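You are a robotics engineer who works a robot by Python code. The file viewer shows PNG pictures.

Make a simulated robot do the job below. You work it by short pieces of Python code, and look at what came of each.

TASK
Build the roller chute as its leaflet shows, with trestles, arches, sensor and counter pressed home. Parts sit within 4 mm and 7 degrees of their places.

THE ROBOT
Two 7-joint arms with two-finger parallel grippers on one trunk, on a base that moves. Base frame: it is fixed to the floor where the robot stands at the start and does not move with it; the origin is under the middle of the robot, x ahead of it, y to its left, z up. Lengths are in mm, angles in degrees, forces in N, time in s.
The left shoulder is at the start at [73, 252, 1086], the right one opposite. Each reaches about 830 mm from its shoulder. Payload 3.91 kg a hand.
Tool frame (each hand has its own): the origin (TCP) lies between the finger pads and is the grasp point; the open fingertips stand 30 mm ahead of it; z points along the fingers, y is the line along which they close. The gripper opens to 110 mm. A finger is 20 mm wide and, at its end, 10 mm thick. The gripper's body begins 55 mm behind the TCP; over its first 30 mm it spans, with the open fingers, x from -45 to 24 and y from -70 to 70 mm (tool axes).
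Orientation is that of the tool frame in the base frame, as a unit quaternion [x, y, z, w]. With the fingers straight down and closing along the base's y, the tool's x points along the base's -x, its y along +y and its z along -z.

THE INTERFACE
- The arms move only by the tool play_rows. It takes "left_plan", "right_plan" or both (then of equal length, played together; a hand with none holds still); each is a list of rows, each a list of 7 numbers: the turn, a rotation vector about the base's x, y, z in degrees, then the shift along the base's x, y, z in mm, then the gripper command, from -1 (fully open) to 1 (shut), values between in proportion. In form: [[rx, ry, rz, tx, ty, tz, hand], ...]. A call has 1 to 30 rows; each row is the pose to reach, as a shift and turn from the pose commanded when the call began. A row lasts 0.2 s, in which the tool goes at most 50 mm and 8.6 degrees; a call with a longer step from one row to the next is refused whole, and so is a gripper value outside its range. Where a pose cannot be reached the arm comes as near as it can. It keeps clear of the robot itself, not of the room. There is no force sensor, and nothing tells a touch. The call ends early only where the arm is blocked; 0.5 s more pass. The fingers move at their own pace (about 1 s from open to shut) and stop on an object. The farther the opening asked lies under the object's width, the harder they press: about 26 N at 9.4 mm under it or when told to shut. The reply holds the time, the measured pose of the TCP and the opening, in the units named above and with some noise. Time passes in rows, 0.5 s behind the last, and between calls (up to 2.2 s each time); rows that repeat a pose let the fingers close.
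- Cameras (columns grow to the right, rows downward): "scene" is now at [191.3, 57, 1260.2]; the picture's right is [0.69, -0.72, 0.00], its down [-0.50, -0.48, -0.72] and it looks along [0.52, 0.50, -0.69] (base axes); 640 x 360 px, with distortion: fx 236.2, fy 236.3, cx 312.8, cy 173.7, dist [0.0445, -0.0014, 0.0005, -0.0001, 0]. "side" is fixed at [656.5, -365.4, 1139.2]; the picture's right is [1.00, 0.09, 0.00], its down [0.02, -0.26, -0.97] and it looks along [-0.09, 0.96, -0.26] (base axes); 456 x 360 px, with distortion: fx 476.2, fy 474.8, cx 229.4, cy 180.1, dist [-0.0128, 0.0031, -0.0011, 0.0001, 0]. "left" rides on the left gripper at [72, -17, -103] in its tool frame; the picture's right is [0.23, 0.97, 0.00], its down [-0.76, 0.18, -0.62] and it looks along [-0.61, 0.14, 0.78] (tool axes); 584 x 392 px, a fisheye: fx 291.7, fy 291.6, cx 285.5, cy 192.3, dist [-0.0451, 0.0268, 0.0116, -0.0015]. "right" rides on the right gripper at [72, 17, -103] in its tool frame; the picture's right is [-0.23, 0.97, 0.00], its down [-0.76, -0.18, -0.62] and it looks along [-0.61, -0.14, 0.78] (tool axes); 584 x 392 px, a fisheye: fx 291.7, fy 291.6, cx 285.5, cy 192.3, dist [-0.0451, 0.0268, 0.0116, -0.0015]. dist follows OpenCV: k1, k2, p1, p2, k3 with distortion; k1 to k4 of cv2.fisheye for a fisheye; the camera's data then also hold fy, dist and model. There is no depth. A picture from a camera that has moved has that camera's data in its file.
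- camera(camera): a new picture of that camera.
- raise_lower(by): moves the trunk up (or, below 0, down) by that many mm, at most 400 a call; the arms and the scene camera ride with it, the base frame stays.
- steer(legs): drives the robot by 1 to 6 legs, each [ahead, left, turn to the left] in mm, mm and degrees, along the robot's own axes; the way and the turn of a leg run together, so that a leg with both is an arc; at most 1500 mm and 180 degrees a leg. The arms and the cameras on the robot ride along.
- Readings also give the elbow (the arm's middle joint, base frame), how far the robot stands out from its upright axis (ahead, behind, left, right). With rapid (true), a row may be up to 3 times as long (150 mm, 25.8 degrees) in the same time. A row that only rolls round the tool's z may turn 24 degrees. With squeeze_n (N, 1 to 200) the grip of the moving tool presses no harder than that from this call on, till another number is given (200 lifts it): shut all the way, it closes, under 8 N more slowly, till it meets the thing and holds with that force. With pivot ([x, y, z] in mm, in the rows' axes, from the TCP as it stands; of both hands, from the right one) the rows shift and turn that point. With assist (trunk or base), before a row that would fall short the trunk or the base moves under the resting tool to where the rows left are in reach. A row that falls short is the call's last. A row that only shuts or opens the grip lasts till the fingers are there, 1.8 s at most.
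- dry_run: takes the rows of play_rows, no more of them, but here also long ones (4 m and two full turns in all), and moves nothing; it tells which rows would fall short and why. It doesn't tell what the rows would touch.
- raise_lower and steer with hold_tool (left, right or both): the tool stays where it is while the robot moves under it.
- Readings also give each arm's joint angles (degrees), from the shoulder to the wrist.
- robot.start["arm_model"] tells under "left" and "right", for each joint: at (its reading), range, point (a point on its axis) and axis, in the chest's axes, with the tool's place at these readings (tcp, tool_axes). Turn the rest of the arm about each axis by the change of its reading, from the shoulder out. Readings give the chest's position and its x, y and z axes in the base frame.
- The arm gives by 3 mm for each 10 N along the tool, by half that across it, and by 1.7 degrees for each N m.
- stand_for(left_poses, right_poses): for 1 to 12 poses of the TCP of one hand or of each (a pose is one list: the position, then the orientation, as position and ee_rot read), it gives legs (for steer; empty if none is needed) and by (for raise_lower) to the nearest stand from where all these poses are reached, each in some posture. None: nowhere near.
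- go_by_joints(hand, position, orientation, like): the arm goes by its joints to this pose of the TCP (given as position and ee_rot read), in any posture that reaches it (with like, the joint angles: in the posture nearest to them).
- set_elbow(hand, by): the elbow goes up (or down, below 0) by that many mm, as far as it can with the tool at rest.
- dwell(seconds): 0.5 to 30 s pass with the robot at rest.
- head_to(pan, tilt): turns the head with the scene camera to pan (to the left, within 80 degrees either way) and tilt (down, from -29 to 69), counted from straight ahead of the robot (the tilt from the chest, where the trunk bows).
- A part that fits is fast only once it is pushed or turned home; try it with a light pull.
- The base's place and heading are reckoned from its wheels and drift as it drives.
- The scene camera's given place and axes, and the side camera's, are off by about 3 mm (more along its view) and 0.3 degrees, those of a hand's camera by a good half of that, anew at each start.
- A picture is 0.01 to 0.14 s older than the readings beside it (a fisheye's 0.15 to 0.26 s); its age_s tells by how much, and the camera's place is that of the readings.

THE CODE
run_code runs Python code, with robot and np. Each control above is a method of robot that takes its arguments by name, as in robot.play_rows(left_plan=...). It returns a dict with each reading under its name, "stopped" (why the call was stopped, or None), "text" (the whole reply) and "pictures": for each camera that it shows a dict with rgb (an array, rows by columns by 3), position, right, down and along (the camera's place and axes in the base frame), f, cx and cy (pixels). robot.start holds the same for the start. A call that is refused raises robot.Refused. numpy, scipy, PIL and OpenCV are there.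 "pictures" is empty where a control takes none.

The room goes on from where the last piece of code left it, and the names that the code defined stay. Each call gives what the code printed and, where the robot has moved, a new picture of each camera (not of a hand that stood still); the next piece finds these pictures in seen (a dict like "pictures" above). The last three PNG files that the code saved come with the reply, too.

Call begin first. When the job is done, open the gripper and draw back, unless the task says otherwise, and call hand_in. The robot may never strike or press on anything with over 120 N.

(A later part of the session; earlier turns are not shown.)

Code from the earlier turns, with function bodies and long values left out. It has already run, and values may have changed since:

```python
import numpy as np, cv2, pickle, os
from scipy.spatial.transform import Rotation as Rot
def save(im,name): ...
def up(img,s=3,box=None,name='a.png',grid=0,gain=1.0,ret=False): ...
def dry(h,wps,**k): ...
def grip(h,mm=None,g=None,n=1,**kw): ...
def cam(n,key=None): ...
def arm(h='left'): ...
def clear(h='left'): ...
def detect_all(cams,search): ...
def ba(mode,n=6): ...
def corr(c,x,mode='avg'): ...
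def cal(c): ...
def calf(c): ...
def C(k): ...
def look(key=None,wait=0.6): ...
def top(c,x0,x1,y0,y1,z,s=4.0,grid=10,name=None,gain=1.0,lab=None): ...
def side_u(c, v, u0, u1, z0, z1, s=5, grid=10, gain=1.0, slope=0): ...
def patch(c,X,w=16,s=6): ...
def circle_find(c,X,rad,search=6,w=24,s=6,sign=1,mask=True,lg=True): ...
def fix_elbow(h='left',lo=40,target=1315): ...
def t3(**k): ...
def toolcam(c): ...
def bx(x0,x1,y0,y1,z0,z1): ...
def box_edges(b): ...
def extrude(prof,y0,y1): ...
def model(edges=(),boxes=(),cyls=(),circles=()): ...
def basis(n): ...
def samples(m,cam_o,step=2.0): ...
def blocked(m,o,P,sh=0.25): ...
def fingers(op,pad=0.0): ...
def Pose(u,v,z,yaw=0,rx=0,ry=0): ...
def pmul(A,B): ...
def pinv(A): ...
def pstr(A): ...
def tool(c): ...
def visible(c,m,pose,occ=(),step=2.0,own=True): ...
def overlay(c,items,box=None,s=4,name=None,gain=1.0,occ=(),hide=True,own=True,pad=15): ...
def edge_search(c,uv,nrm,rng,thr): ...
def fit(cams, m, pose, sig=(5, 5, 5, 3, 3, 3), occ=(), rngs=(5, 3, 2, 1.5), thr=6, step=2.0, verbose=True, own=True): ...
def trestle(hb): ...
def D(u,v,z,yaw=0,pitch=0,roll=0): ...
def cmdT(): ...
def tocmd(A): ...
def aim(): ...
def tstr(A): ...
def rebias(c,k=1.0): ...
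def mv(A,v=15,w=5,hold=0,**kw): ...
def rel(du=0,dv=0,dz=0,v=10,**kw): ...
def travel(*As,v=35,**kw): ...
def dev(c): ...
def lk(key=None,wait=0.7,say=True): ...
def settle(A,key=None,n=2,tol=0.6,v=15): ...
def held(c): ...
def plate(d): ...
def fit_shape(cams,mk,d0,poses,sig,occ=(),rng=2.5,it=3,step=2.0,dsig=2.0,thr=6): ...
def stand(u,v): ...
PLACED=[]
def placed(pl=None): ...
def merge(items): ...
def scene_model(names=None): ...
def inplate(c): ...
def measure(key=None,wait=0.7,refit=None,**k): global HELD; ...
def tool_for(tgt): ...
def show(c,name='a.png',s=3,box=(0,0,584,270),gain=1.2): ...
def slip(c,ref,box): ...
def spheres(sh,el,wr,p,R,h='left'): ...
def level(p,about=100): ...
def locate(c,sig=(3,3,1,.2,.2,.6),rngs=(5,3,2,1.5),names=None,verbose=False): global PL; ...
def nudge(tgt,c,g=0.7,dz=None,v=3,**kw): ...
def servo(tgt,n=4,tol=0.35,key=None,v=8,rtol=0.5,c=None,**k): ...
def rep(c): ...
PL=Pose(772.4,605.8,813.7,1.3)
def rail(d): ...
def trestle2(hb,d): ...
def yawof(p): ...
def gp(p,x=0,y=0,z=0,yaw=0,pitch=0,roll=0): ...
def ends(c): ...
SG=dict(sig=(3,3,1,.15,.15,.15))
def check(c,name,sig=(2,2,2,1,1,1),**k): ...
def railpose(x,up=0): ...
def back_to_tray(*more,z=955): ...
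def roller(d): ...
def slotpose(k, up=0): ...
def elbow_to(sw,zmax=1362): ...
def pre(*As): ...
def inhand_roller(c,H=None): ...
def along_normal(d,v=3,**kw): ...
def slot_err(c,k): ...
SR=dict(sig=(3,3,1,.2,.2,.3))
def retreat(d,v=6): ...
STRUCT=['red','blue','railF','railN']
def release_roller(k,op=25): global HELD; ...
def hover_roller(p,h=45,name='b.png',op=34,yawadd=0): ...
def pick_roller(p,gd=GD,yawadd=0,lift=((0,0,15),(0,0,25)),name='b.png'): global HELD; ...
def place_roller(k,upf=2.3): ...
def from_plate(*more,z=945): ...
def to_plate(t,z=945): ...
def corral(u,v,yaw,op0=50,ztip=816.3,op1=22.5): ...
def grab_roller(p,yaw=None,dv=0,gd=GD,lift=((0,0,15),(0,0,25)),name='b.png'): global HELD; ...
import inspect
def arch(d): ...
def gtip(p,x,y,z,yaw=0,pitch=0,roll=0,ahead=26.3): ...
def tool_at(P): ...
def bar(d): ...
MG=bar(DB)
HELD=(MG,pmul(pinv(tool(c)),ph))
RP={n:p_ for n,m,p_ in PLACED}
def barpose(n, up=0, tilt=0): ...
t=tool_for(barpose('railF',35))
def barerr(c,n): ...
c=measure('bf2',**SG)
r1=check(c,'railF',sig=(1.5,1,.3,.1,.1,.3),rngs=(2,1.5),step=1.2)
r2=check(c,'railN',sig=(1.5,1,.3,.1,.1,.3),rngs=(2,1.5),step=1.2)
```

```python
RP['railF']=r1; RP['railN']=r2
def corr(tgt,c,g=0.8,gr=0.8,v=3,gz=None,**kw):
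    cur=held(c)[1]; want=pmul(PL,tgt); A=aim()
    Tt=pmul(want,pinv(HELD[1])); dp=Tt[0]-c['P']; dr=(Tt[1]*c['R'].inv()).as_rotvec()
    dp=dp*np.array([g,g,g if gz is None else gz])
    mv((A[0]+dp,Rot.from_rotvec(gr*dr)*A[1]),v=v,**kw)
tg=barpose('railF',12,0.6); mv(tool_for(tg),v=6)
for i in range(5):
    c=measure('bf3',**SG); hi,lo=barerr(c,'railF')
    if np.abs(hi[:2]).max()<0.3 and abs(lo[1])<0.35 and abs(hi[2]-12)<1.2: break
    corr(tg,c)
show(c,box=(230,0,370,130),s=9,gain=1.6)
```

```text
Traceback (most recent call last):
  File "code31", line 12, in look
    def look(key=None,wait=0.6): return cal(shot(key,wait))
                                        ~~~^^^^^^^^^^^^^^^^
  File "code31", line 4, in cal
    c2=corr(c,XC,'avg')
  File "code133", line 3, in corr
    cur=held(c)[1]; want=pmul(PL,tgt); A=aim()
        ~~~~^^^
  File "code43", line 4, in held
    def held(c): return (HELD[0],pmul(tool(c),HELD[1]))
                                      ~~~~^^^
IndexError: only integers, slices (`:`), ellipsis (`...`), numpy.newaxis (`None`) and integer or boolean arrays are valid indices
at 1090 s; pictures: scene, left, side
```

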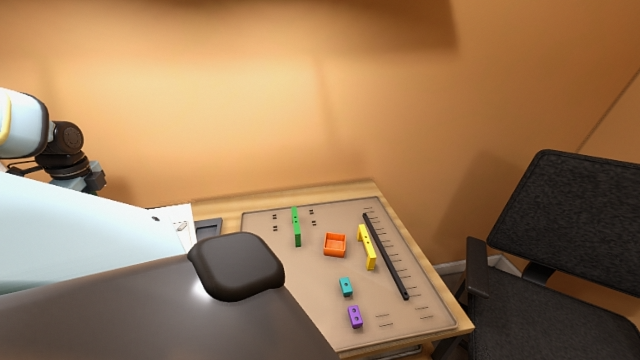

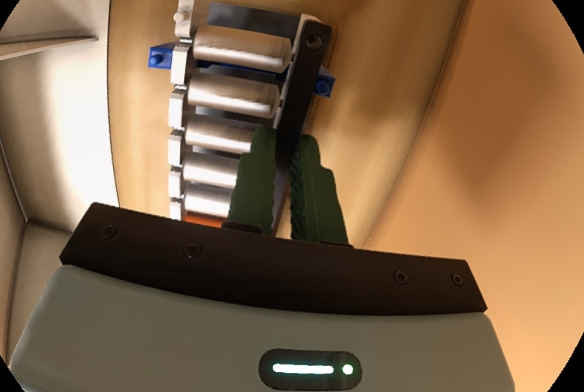

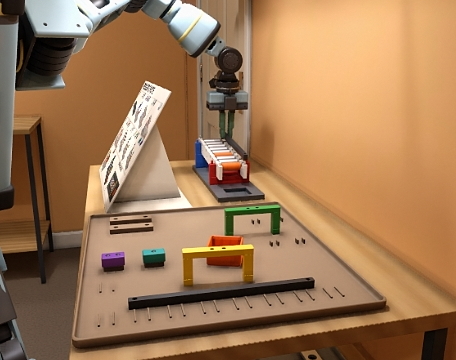

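```python
import linecache,re
trim=corr
def src(name,ret=False,before=10**9):
    best=None
    for k in sorted(ks2(),key=lambda s:int(s[4:])):
        if int(k[4:])>=before: continue
        L=[x.rstrip('\n') for x in linecache.cache[k][2]]
        for i,l in enumerate(L):
            if l.startswith('def %s('%name):
                j=i+1
                while j<len(L) and (L[j].startswith(' ') or not L[j].strip()): j+=1
                best='\n'.join(L[i:j])
    if ret: return best
    print(best)
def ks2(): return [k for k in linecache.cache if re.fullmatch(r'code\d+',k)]
exec(src('corr',True,133)); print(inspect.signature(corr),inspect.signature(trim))
tg=barpose('railF',12,0.6)
for i in range(5):
    c=measure('bf3',**SG); hi,lo=barerr(c,'railF')
    if np.abs(hi[:2]).max()<0.3 and abs(lo[1])<0.35 and abs(hi[2]-12)<1.2: break
    trim(tg,c)
show(c,box=(230,0,370,130),s=9,gain=1.6)
```

```text
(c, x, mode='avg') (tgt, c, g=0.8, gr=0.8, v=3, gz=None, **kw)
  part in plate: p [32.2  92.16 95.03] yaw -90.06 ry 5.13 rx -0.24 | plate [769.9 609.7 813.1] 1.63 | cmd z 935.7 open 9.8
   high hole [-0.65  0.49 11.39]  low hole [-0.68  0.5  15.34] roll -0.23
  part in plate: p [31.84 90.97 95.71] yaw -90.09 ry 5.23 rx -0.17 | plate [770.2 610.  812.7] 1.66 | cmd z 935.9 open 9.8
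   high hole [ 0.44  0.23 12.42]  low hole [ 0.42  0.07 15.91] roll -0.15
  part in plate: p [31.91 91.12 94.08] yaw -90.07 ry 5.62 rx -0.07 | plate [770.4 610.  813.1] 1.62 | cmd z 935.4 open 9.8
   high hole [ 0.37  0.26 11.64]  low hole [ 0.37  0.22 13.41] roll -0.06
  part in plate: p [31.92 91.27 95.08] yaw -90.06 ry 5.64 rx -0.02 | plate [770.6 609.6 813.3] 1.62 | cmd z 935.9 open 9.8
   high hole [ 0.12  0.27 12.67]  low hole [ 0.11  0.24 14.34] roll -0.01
at 1094 s; pictures: scene, side, a.png
```

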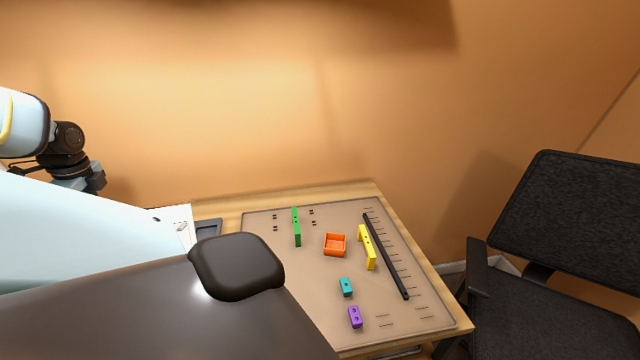

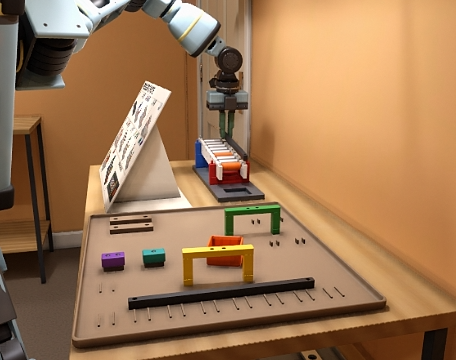

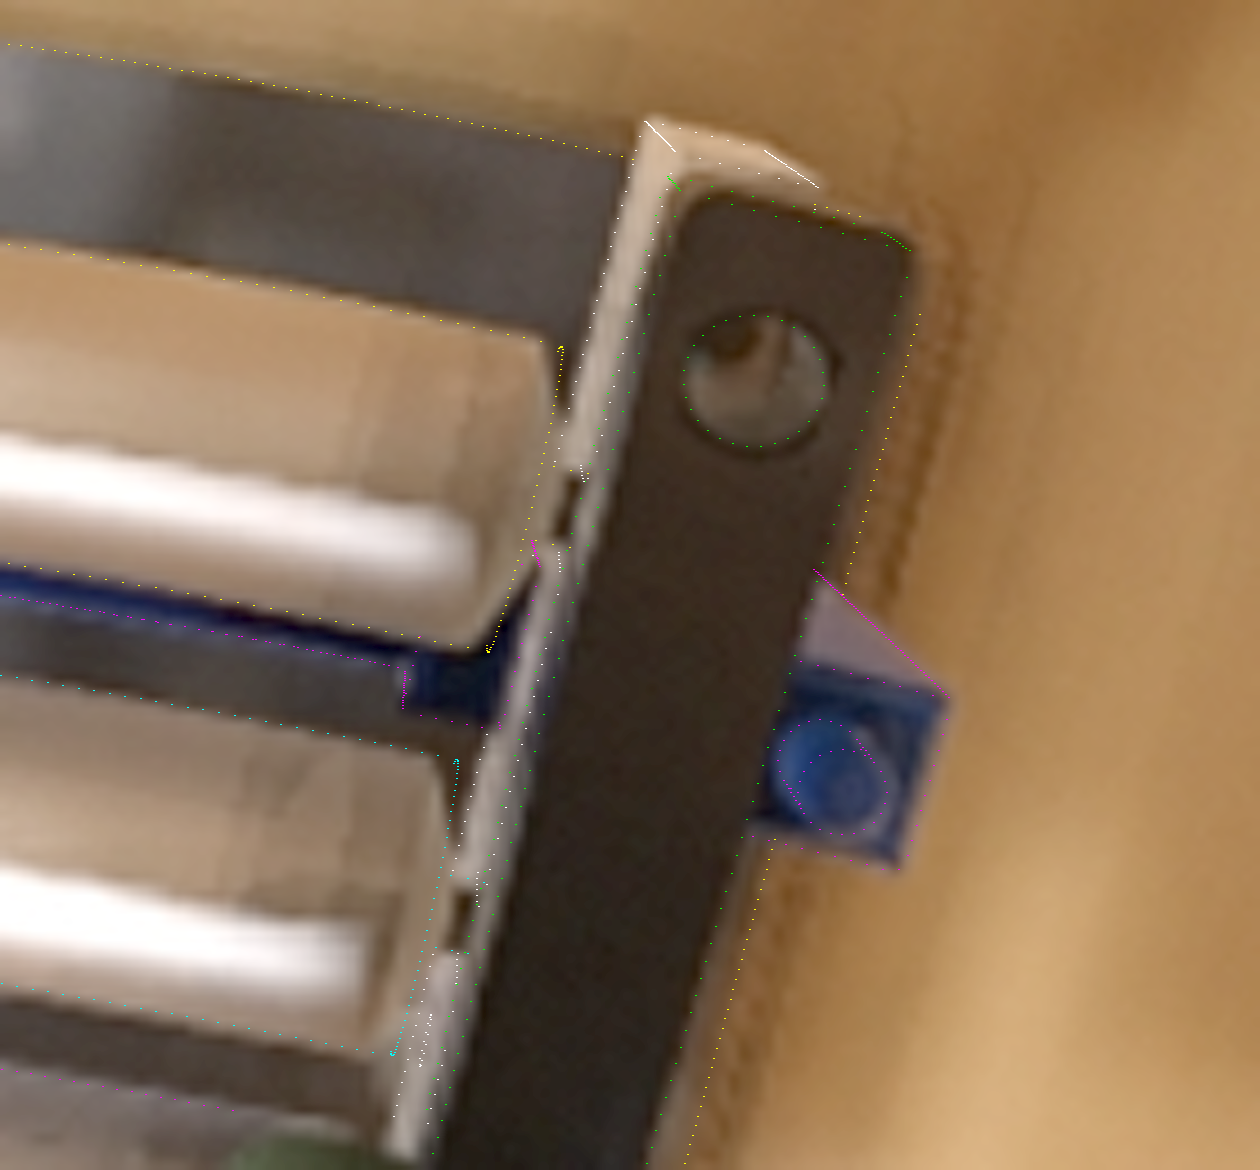

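```python
ref=c; sref=calf(cam('side'))
def inhand_bar(c):
    ph=fit(c,MG,held(c)[1],(1,.3,1,.3,2,.3),rngs=(3,2,1.5),thr=3,step=1.2,verbose=False); h=pmul(pinv(tool(c)),ph); print('   in hand',pstr(h)); return h
for upv in(9,6,3):
    trim(barpose('railF',upv,0.5 if upv>4 else 0.3),c,g=0.6,gr=0.4,gz=0.9,v=2); c=measure('bf4',**SG); barerr(c,'railF'); print(slip(c,ref,(300,18,334,60))); inhand_bar(c)
show(c,box=(230,0,370,130),s=7,gain=1.6)
s_=calf(cam('side')); save(np.hstack([up(sref,8,(190,110,270,200),ret=True,gain=1.3),up(s_,8,(190,110,270,200),ret=True,gain=1.3)]),'b.png')
```

```text
part in plate: p [31.17 91.73 91.16] yaw -90.08 ry 5.70 rx 0.04 | plate [770.3 610.2 813.7] 1.62 | cmd z 932.8 open 9.8
   high hole [ 0.05 -0.43  8.85]  low hole [ 0.05 -0.53 10.27] roll 0.05
(array([0.25, 1.25]), 0.48)
   in hand p [-69.44  -0.02  22.97] yaw -179.79 ry 0.00 rx -179.99
  part in plate: p [31.67 92.51 90.11] yaw -90.08 ry 5.23 rx 0.29 | plate [770.3 610.5 812.5] 1.6 | cmd z 930.4 open 9.8
   high hole [-0.5   0.13  6.69]  low hole [-0.53  0.04 10.18] roll 0.31
(array([2.5 , 3.75]), 0.33)
   in hand p [-69.38  -0.02  23.02] yaw -179.81 ry -0.14 rx -179.97
  part in plate: p [31.52 91.86 85.66] yaw -89.92 ry 5.41 rx 0.12 | plate [769.  608.6 813.5] 1.54 | cmd z 926.6 open 9.8
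   high hole [ 0.57 -0.41  2.72]  low hole [0.55 0.19 5.42] roll 0.12
(array([1.25, 3.5 ]), 0.31)
   in hand p [-69.45  -0.02  22.87] yaw -179.78 ry 0.21 rx -179.97
at 1099 s; pictures: scene, left, side, a.png, b.png
```

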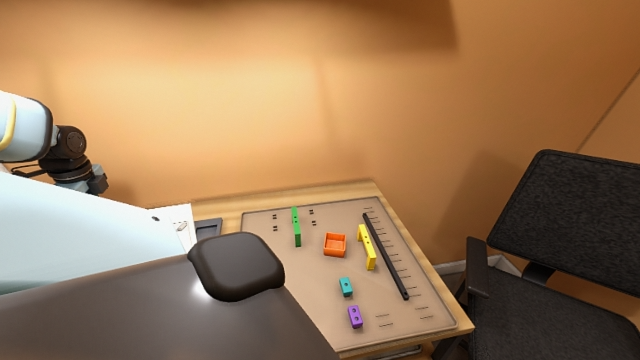

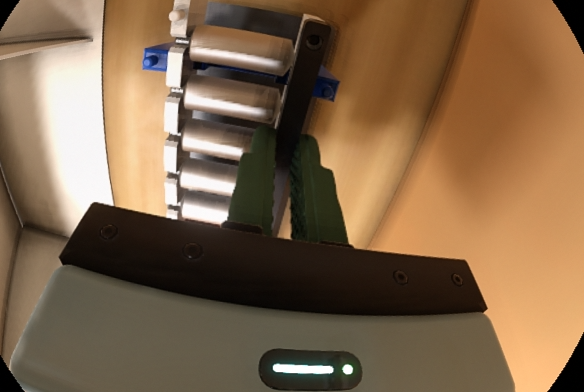

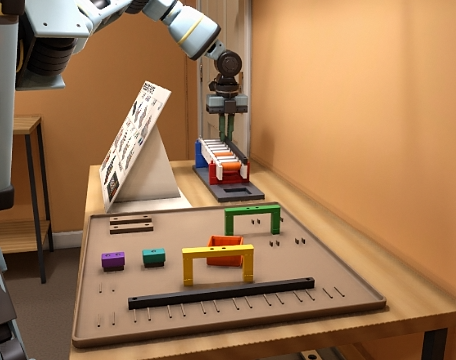

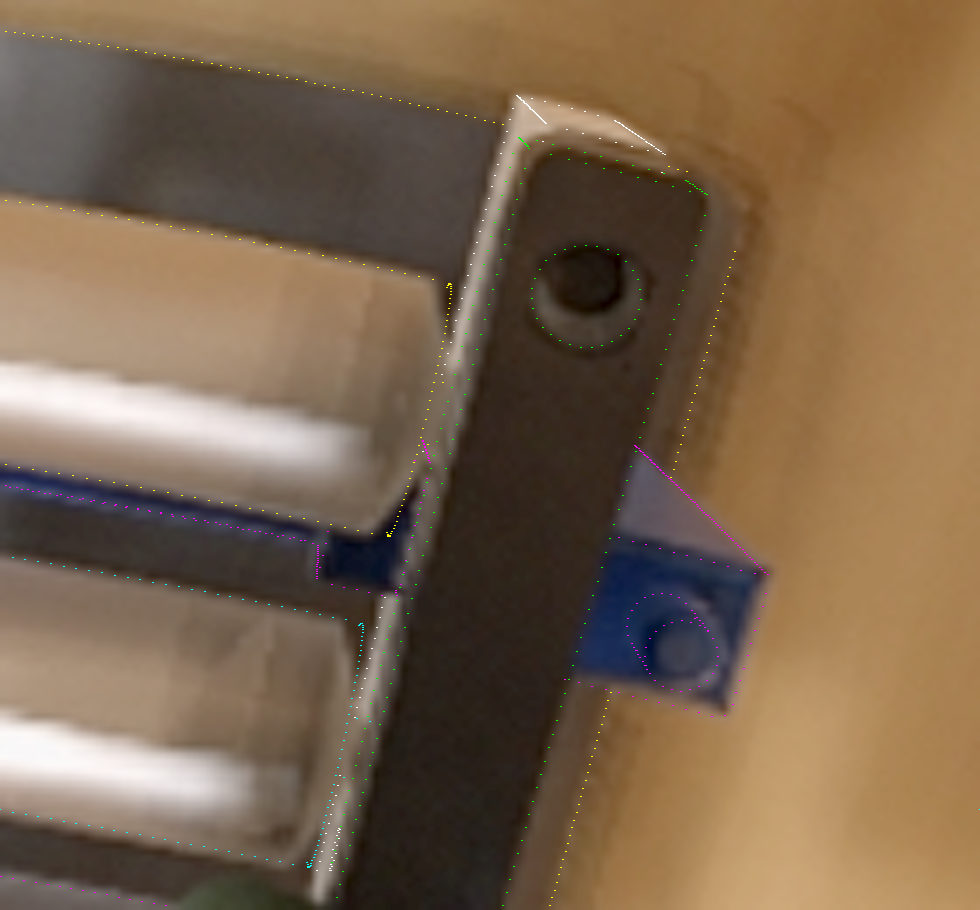

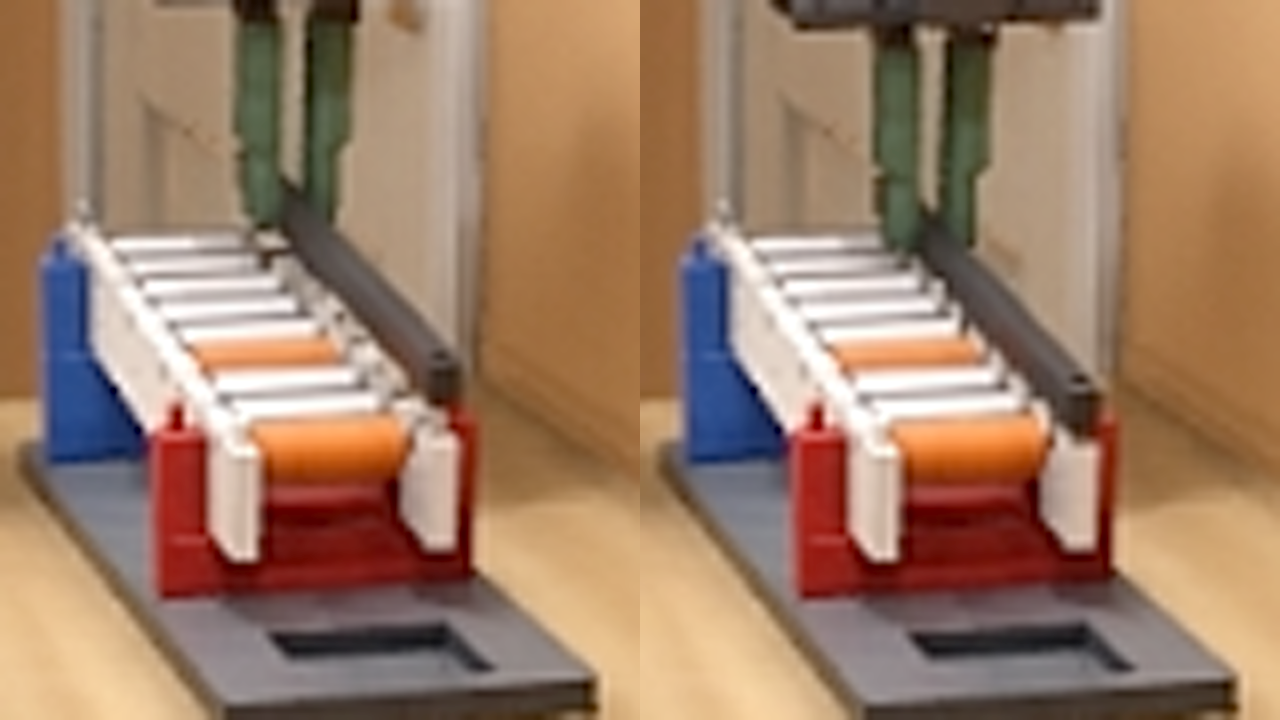

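```python
trim(barpose('railF',0.8,0.05),c,g=0.4,gr=0.6,gz=0.9,v=1.5); c=measure('bf5',**SG); barerr(c,'railF'); inhand_bar(c)
s2=calf(cam('side')); save(np.hstack([up(s_,12,(215,135,265,190),ret=True,gain=1.3),up(s2,12,(215,135,265,190),ret=True,gain=1.3)]),'b.png')
```

```text
part in plate: p [31.67 92.   83.19] yaw -89.83 ry 5.42 rx 0.13 | plate [770.1 608.9 813.6] 1.47 | cmd z 924.4 open 9.8
   high hole [ 0.69 -0.46  0.28]  low hole [0.67 0.54 2.93] roll 0.12
   in hand p [-69.44  -0.01  22.85] yaw -179.77 ry 0.27 rx -179.98
at 1100 s; pictures: scene, side, b.png
```

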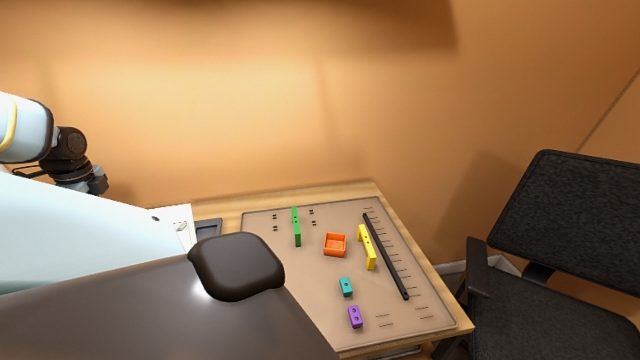

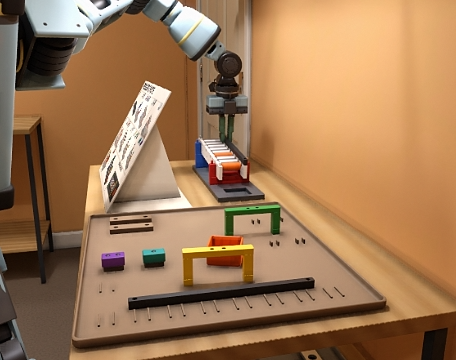

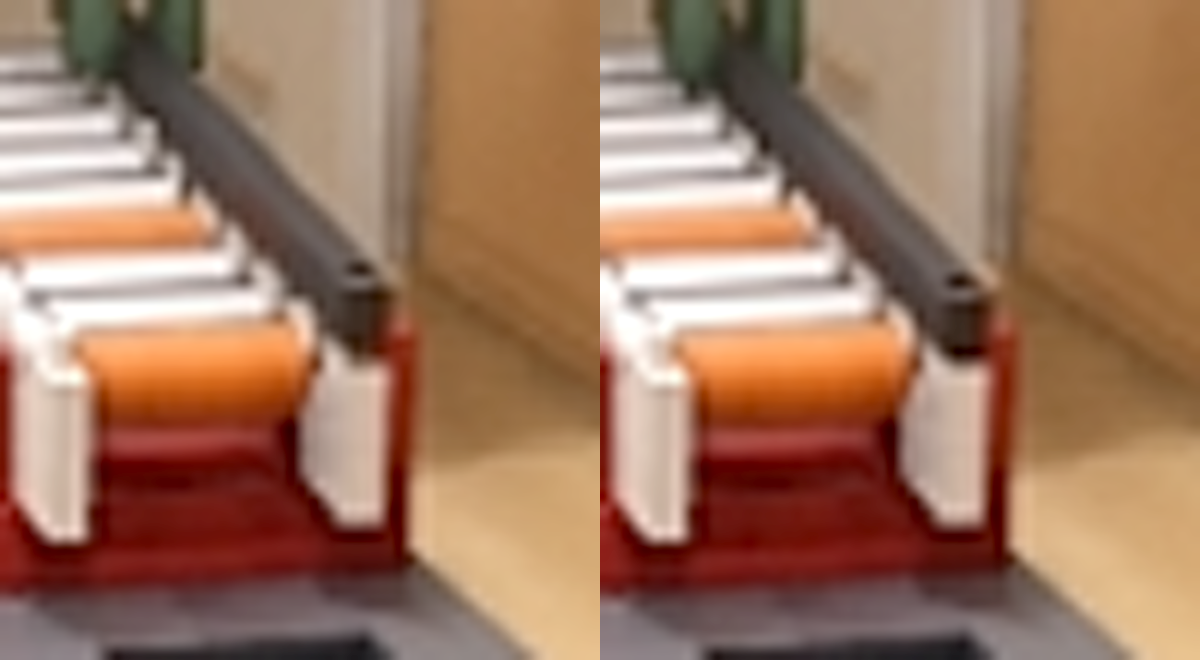

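```python
grip('left',19,n=2); HELD=None; retreat(35,v=6)
PLACED.append(('barF',MG,barpose('railF')))
travel(D(775,700,975,-60),D(760,620,965,-20),D(765,600,950,0,0,10),v=25); c=measure('bf6',**SR); check(c,'barF',sig=(2,2,3,1,1,1),thr=3); show(c,gain=1.3)
```

```text
left opening 19.1 pos [505.9, 985.4, 925.5] 
  elbow 1373 -> 1311 swivel 25 -> 50 
tcp [765.68 600.77 949.5 ] ypr [ 0.19 -0.17 10.04] err [1.12 0.14 1.18] q [49.4, 131.1, -72.5, 112.0, 109.8, -51.2, 42.0] clear [('lamp', 53, 'elbow'), ('leaf', 34, 'cam')]
  part in plate: - | plate [771.  609.5 812.8] 1.56 | cmd z 948.3 open 19.1
   barF p [31.63 92.05 81.97] yaw -89.91 ry 6.02 rx -0.43 | off [-0.03 -0.67  0.31]
at 1111 s; pictures: scene, left, side, a.png
```

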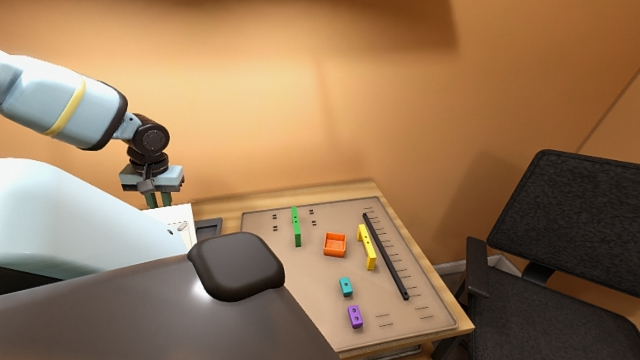

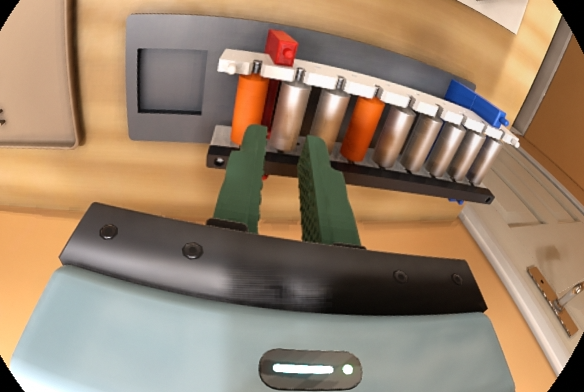

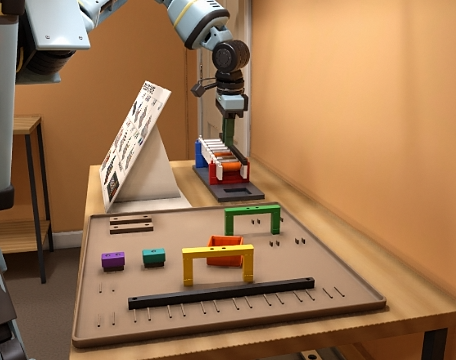

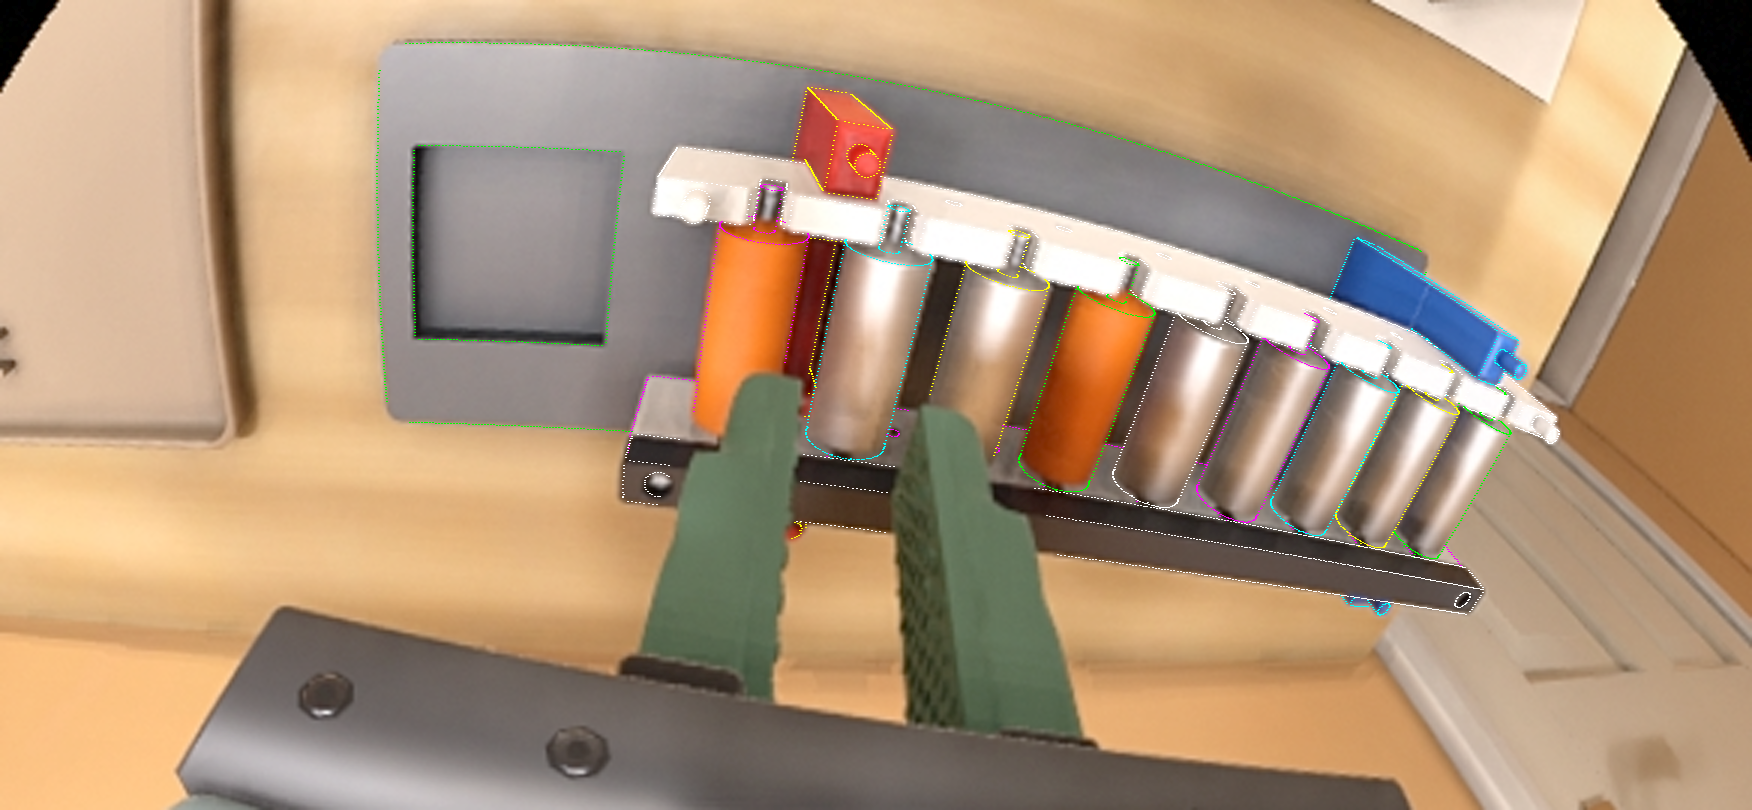

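```python
grip('left',30)
from_plate(D(690,200,930,0)); arm(); pre(D(620,100,925,0),D(568,37,890,0),D(568,37,837,0))
dry('left',[tocmd(D(620,100,925,0)),tocmd(D(568,37,890,0)),tocmd(D(568,37,837,0))]);
```

```text
left opening 29.7 pos [529.7, 816.3, 949.5] 
  elbow 1227 -> 1319 swivel 70 -> 46 
tcp [690.11 200.05 929.5 ] ypr [ 0.21 -0.13  0.6 ] err [0.63 0.51 0.63] q [-18.4, 134.1, 13.9, 107.5, 115.9, -49.0, 90.0] clear [('lamp', 54, 'elbow'), ('leaf', 36, 'cam')]
q [-18.4, 134.1, 13.9, 107.5, 115.9, -49.0, 90.0] sh [ 368.9   476.74 1160.95] el [ 662.84  436.66 1314.71] wr [ 690.2   197.81 1121.08] tcp [690.11 200.05 929.5 ]
  predicted {'lamp': (58, 'elbow'), 'leaflet': (85, 'upper'), 'stand': (238, 'finger'), 'wall': (199, 'fore')} q [-59. 147.  56.  88.  97. -60. 114.] err 18.0
every row is in reach
at 1119 s; pictures: scene, left, side
```

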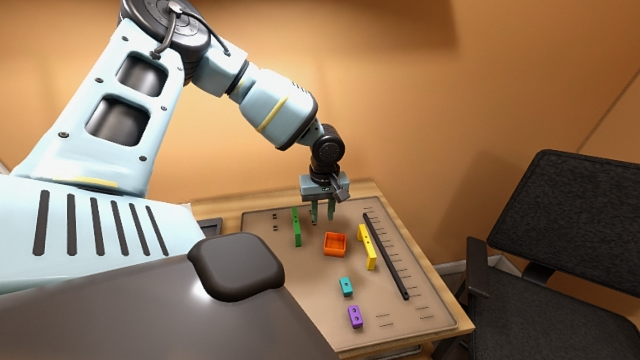

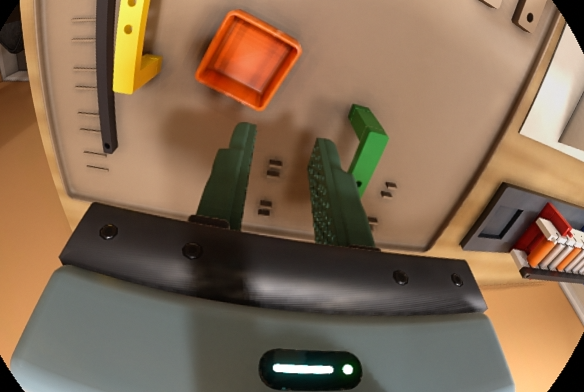

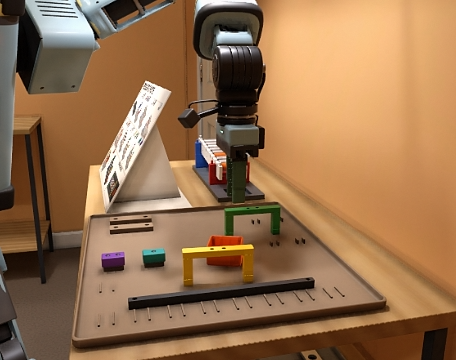

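```python
stand(122,250); travel(D(600,40,925,0),v=25); c=lk('b1a'); rebias(c)
pb=fit(c,MG,Pose(636.5,38,815,0.2),(4,4,.2,.05,.05,1),rngs=(6,4,2,1.5),thr=3)
travel(gp(pb,-69,0,60),v=20); c=lk('b1b'); rebias(c); pb=fit(c,MG,pb,(4,4,.2,.05,.05,1),rngs=(6,4,2,1.5),thr=3); arm()
overlay(c,[(MG,pb)],box=(150,0,450,260),s=4,gain=1.3,name='a.png')
```

```text
walk [[130.92468957659375, -76.69439077379772, 0]] None -> [121.43 244.45   0.  ] -41.0
tcp [598.56  40.71 927.1 ] ypr [ 0.21 -0.11  0.02] err [-1.44  0.71  2.1 ] q [-20.8, 134.2, 23.5, 121.1, 104.0, -50.1, 112.4] clear [('lamp', 62, 'elbow')]
  tool p [598.71  40.39 926.56] ypr [ 0.16 -0.22  0.01] dev [-1.29  0.39  1.56] [0.01 0.22 0.16] open 29.7
fit p [636.48  42.26 815.  ] yaw 0.26 ry -0.00 rx 0.00 | n 303 med 0.36 dx [-0.    4.26  0.    0.   -0.    0.06] sd [4.   0.11 0.2  0.05 0.05 0.11]
tcp [566.98  42.64 873.7 ] ypr [0.1  0.47 0.04] err [-1.79  1.09  0.26] q [-32.9, 134.8, 29.1, 123.5, 90.5, -48.3, 125.9] clear []
  tool p [566.98  42.05 873.34] ypr [ 0.12  0.41 -0.06] dev [-0.5   0.11 -1.66] [-0.07 -0.41 -0.14] open 29.7
fit p [637.37  41.59 815.01] yaw 0.28 ry -0.00 rx 0.01 | n 247 med 0.46 dx [ 0.88 -0.67  0.    0.   -0.    0.02] sd [0.28 0.18 0.2  0.05 0.05 0.12]
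q [-32.9, 134.8, 29.1, 123.4, 90.6, -48.2, 125.8] sh [ 369.05  322.93 1158.89] el [ 675.07  245.67 1268.57] wr [ 567.12   41.68 1063.59] tcp [567.39  42.61 873.5 ]
at 1126 s; pictures: scene, right, left, side, a.png
```

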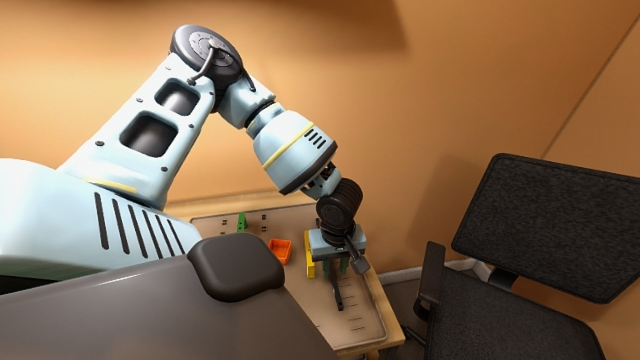

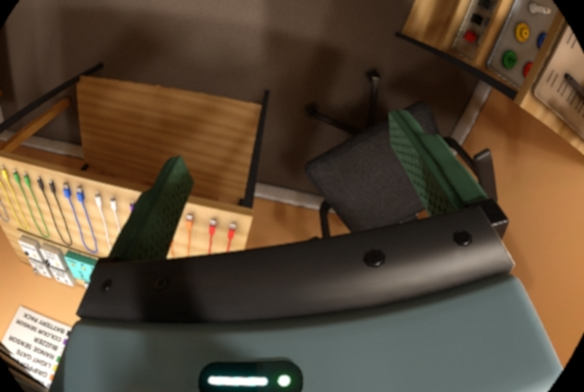

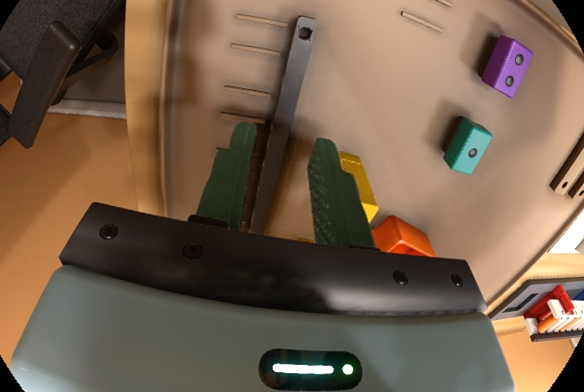

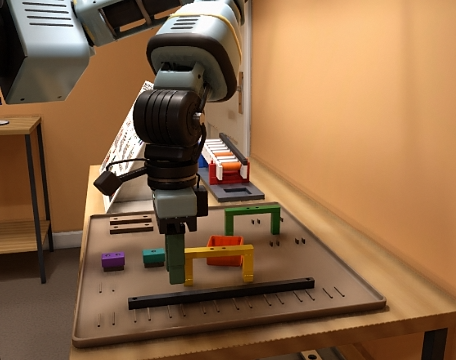

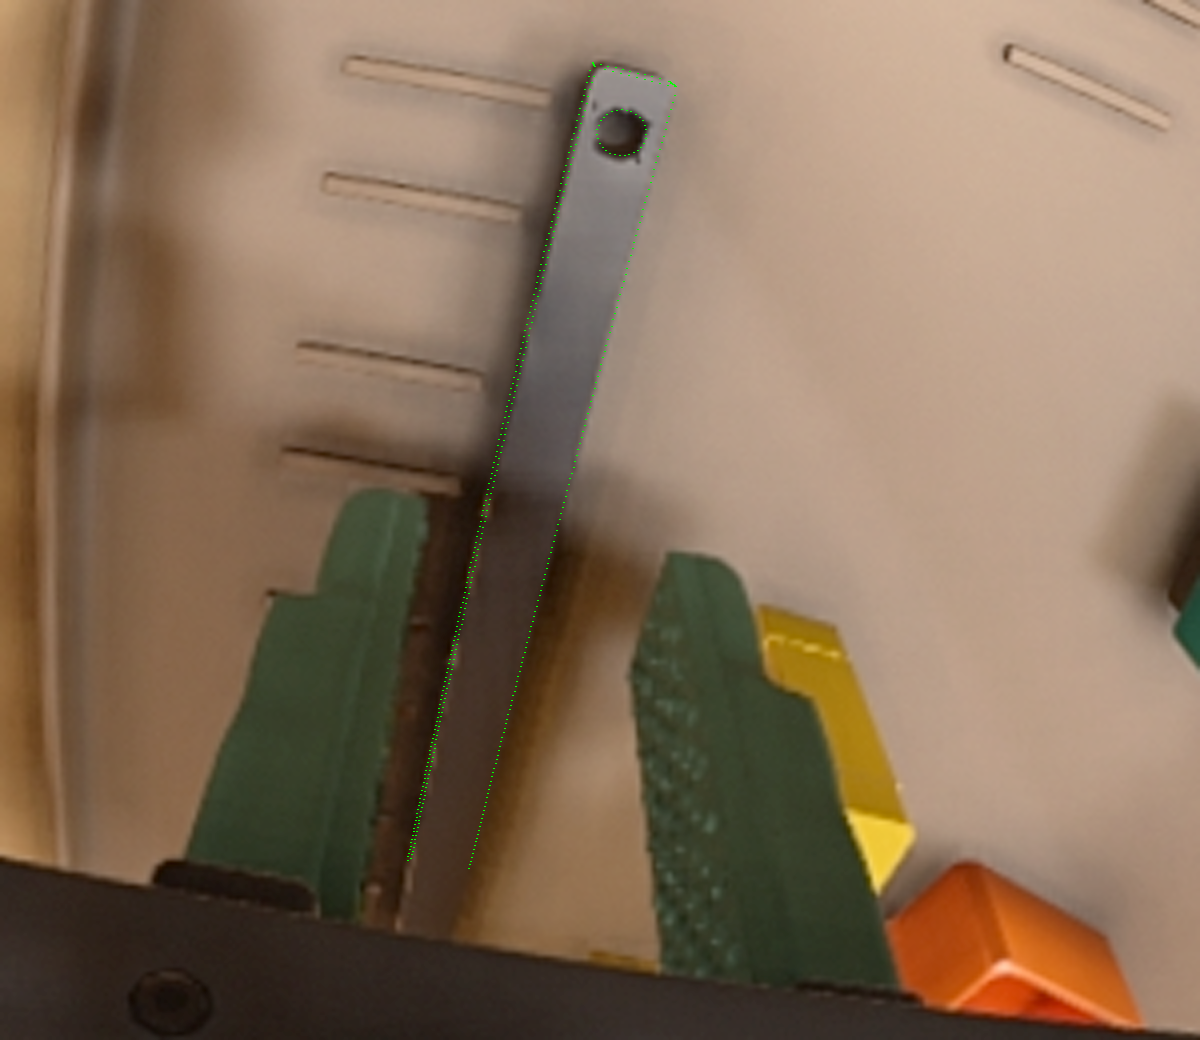

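```python
grip('left',22)
c=settle(gp(pb,-69,0,34),n=1,v=10); pb=fit(c,MG,pb,(2,2,.2,.05,.05,.5),rngs=(3,2,1.5),thr=3)
c=settle(gp(pb,-69,0,26),n=0,v=4); c=settle(gp(pb,-69,0,22.7),n=0,v=2); pb=fit(c,MG,pb,(2,2,.2,.05,.05,.5),rngs=(3,2,1.5),thr=3); h=pmul(pinv(tool(c)),pb); print(pstr(h))
assert abs(h[0][1])<2 and h[0][2]<24.5
grip('left',g=1,n=2); HELD=(MG,(np.array([h[0][0],0,h[0][2]]),Rot.from_euler('ZYX',[180,0,180],degrees=True)))
rel(dz=6,v=3); rel(dz=22,v=6); c=lk('b1h')
ph=fit(c,MG,held(c)[1],(2,1,1,.5,1,1),rngs=(4,3,2,1.5),thr=3,step=1.2); HELD=(MG,pmul(pinv(tool(c)),ph)); print(pstr(HELD[1]))
overlay(c,[held(c)],box=(200,0,400,250),s=4,gain=1.3,name='a.png')
s_=calf(cam('side')); overlay(s_,[held(c)],box=(110,240,330,320),s=8,gain=1.3,name='b.png',hide=False)
```

```text
left opening 21.8 pos [523.0, 224.0, 873.5] 
  settled p [568.43  40.73 849.2 ] ypr [ 0.1  -0.13  0.01] dev [ 0.07 -0.52  0.2 ] [ 0.    0.14 -0.18] n 1
fit p [636.84  41.61 815.03] yaw 0.22 ry 0.00 rx 0.01 | n 215 med 0.47 dx [-0.53  0.02  0.02  0.    0.   -0.06] sd [0.25 0.21 0.2  0.05 0.05 0.14]
  settled p [567.81  41.41 840.37] ypr [ 0.15 -0.16 -0.02] dev [-0.03  0.06 -0.66] [-0.03  0.16 -0.07] n 0
  settled p [567.89  41.12 837.57] ypr [ 0.11 -0.16  0.  ] dev [ 0.05 -0.23 -0.15] [-0.01  0.15 -0.1 ] n 0
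fit p [637.35  41.36 815.05] yaw 0.29 ry 0.00 rx 0.01 | n 191 med 0.41 dx [ 0.51 -0.26  0.02  0.    0.    0.07] sd [0.21 0.22 0.2  0.05 0.05 0.13]
p [-69.52   0.11  22.34] yaw 179.83 ry 0.15 rx -179.99
left opening 9.9 pos [525.1, 223.3, 838.1] 
  tool p [568.11  41.68 864.66] ypr [ 0.55 -0.24  0.06] dev [ 0.24  0.45 -0.99] [0.05 0.16 0.39] open 9.9
fit p [637.41  42.17 841.91] yaw 0.29 ry 0.42 rx -0.14 | n 216 med 0.19 dx [-0.13 -0.21 -0.12 -0.2   0.18 -0.27] sd [0.16 0.29 0.9  0.42 0.59 0.14]
p [-69.4   -0.21  22.46] yaw -179.73 ry -0.18 rx 179.80
at 1136 s; pictures: scene, left, side, a.png, b.png
```

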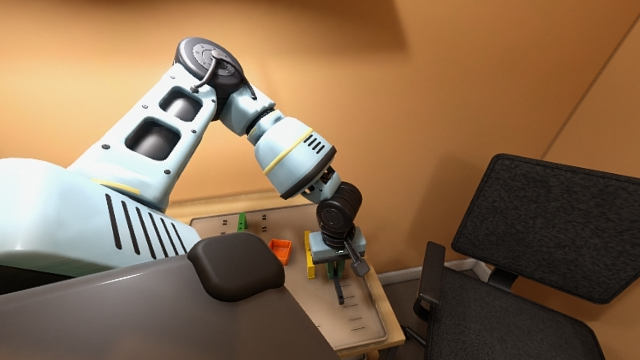

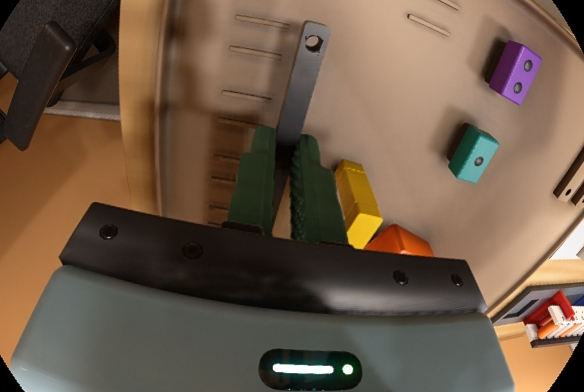

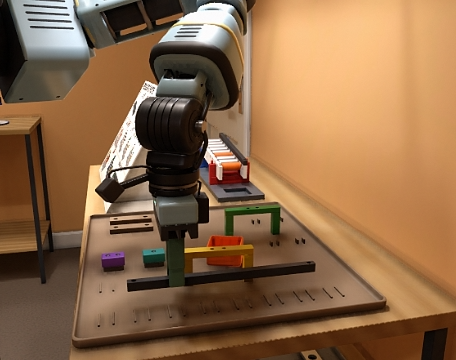

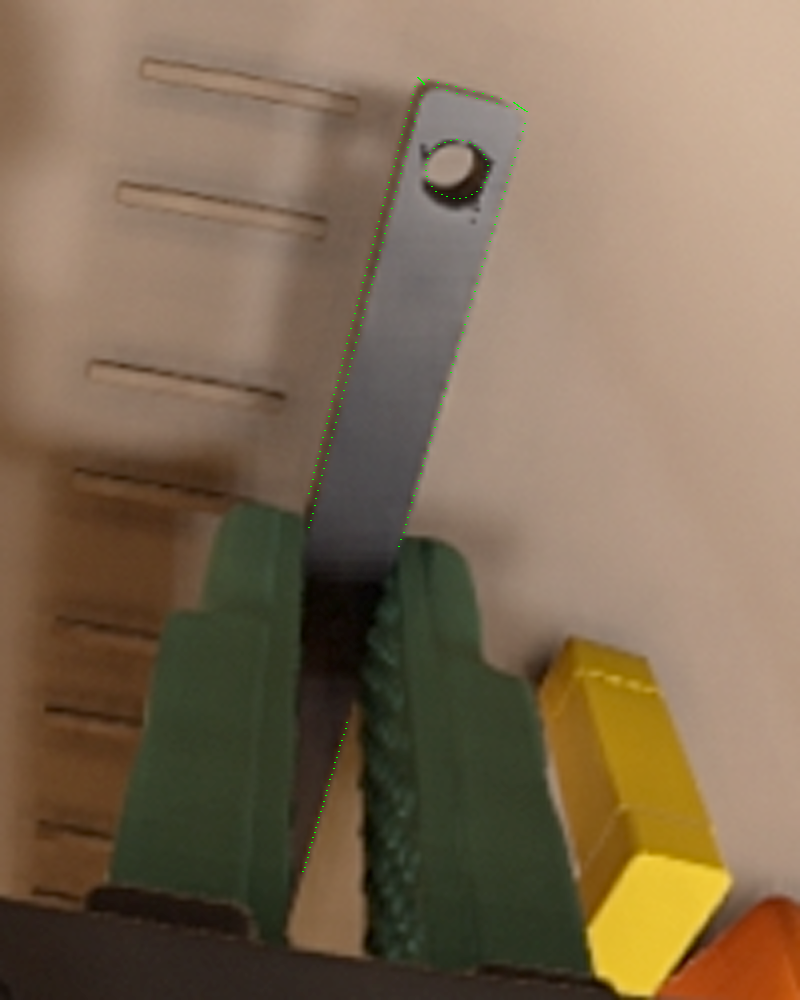

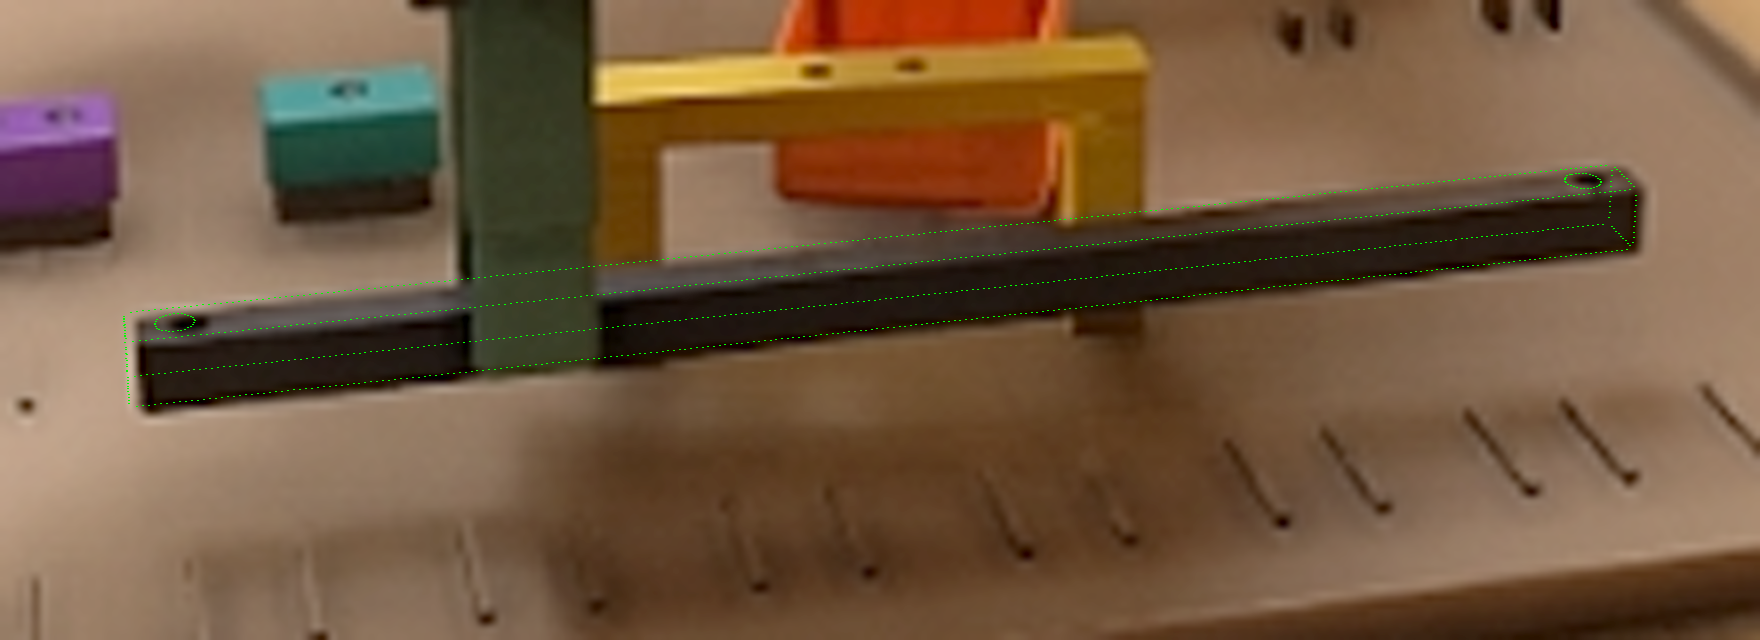

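```python
HELD=(MG,(np.array([-69.55,-0.08,22.6]),Rot.from_euler('ZYX',[-179.8,-0.1,179.9],degrees=True)))
travel(D(580,42,935,0),D(650,120,940,-20),D(710,120,940,-90),v=30); stand(122,401)
t=tool_for(barpose('railN',30)); print(tstr(t))
travel(D(770,380,962,-90),D(760,600,968,-89,-3),v=30); pre(D(745,700,968,-88.5,-4),t)
```

```text
elbow 1231 -> 1315 swivel 71 -> 50 
tcp [711.29 121.77 939.1 ] ypr [-89.52  -0.37  -0.26] err [ 0.26  1.29 -0.17] q [-4.0, 115.8, 7.4, 113.8, 103.4, -60.6, -1.2] clear [('lamp', 71, 'elbow')]
walk [[-135.49286305373786, 79.24483709639321, 0]] None -> [122.75 400.21   0.  ] -40.7
p [734.44 765.14 953.72] ypr [-88.3   -5.87   0.03]
tcp [759.   599.78 968.3 ] ypr [-89.02  -2.92  -0.23] err [-1.   -0.22  0.3 ] q [56.6, 134.4, -74.9, 112.4, 116.5, -52.2, -54.6] clear [('lamp', 64, 'elbow'), ('leaf', 75, 'cam')]
  predicted {'lamp': (82, 'elbow'), 'leaflet': (71, 'fore'), 'stand': (80, 'finger'), 'wall': (133, 'body')} q [ 69. 140. -98. 101. 117. -51. -79.] err 0.4
at 1153 s; pictures: scene, right, left, side
```

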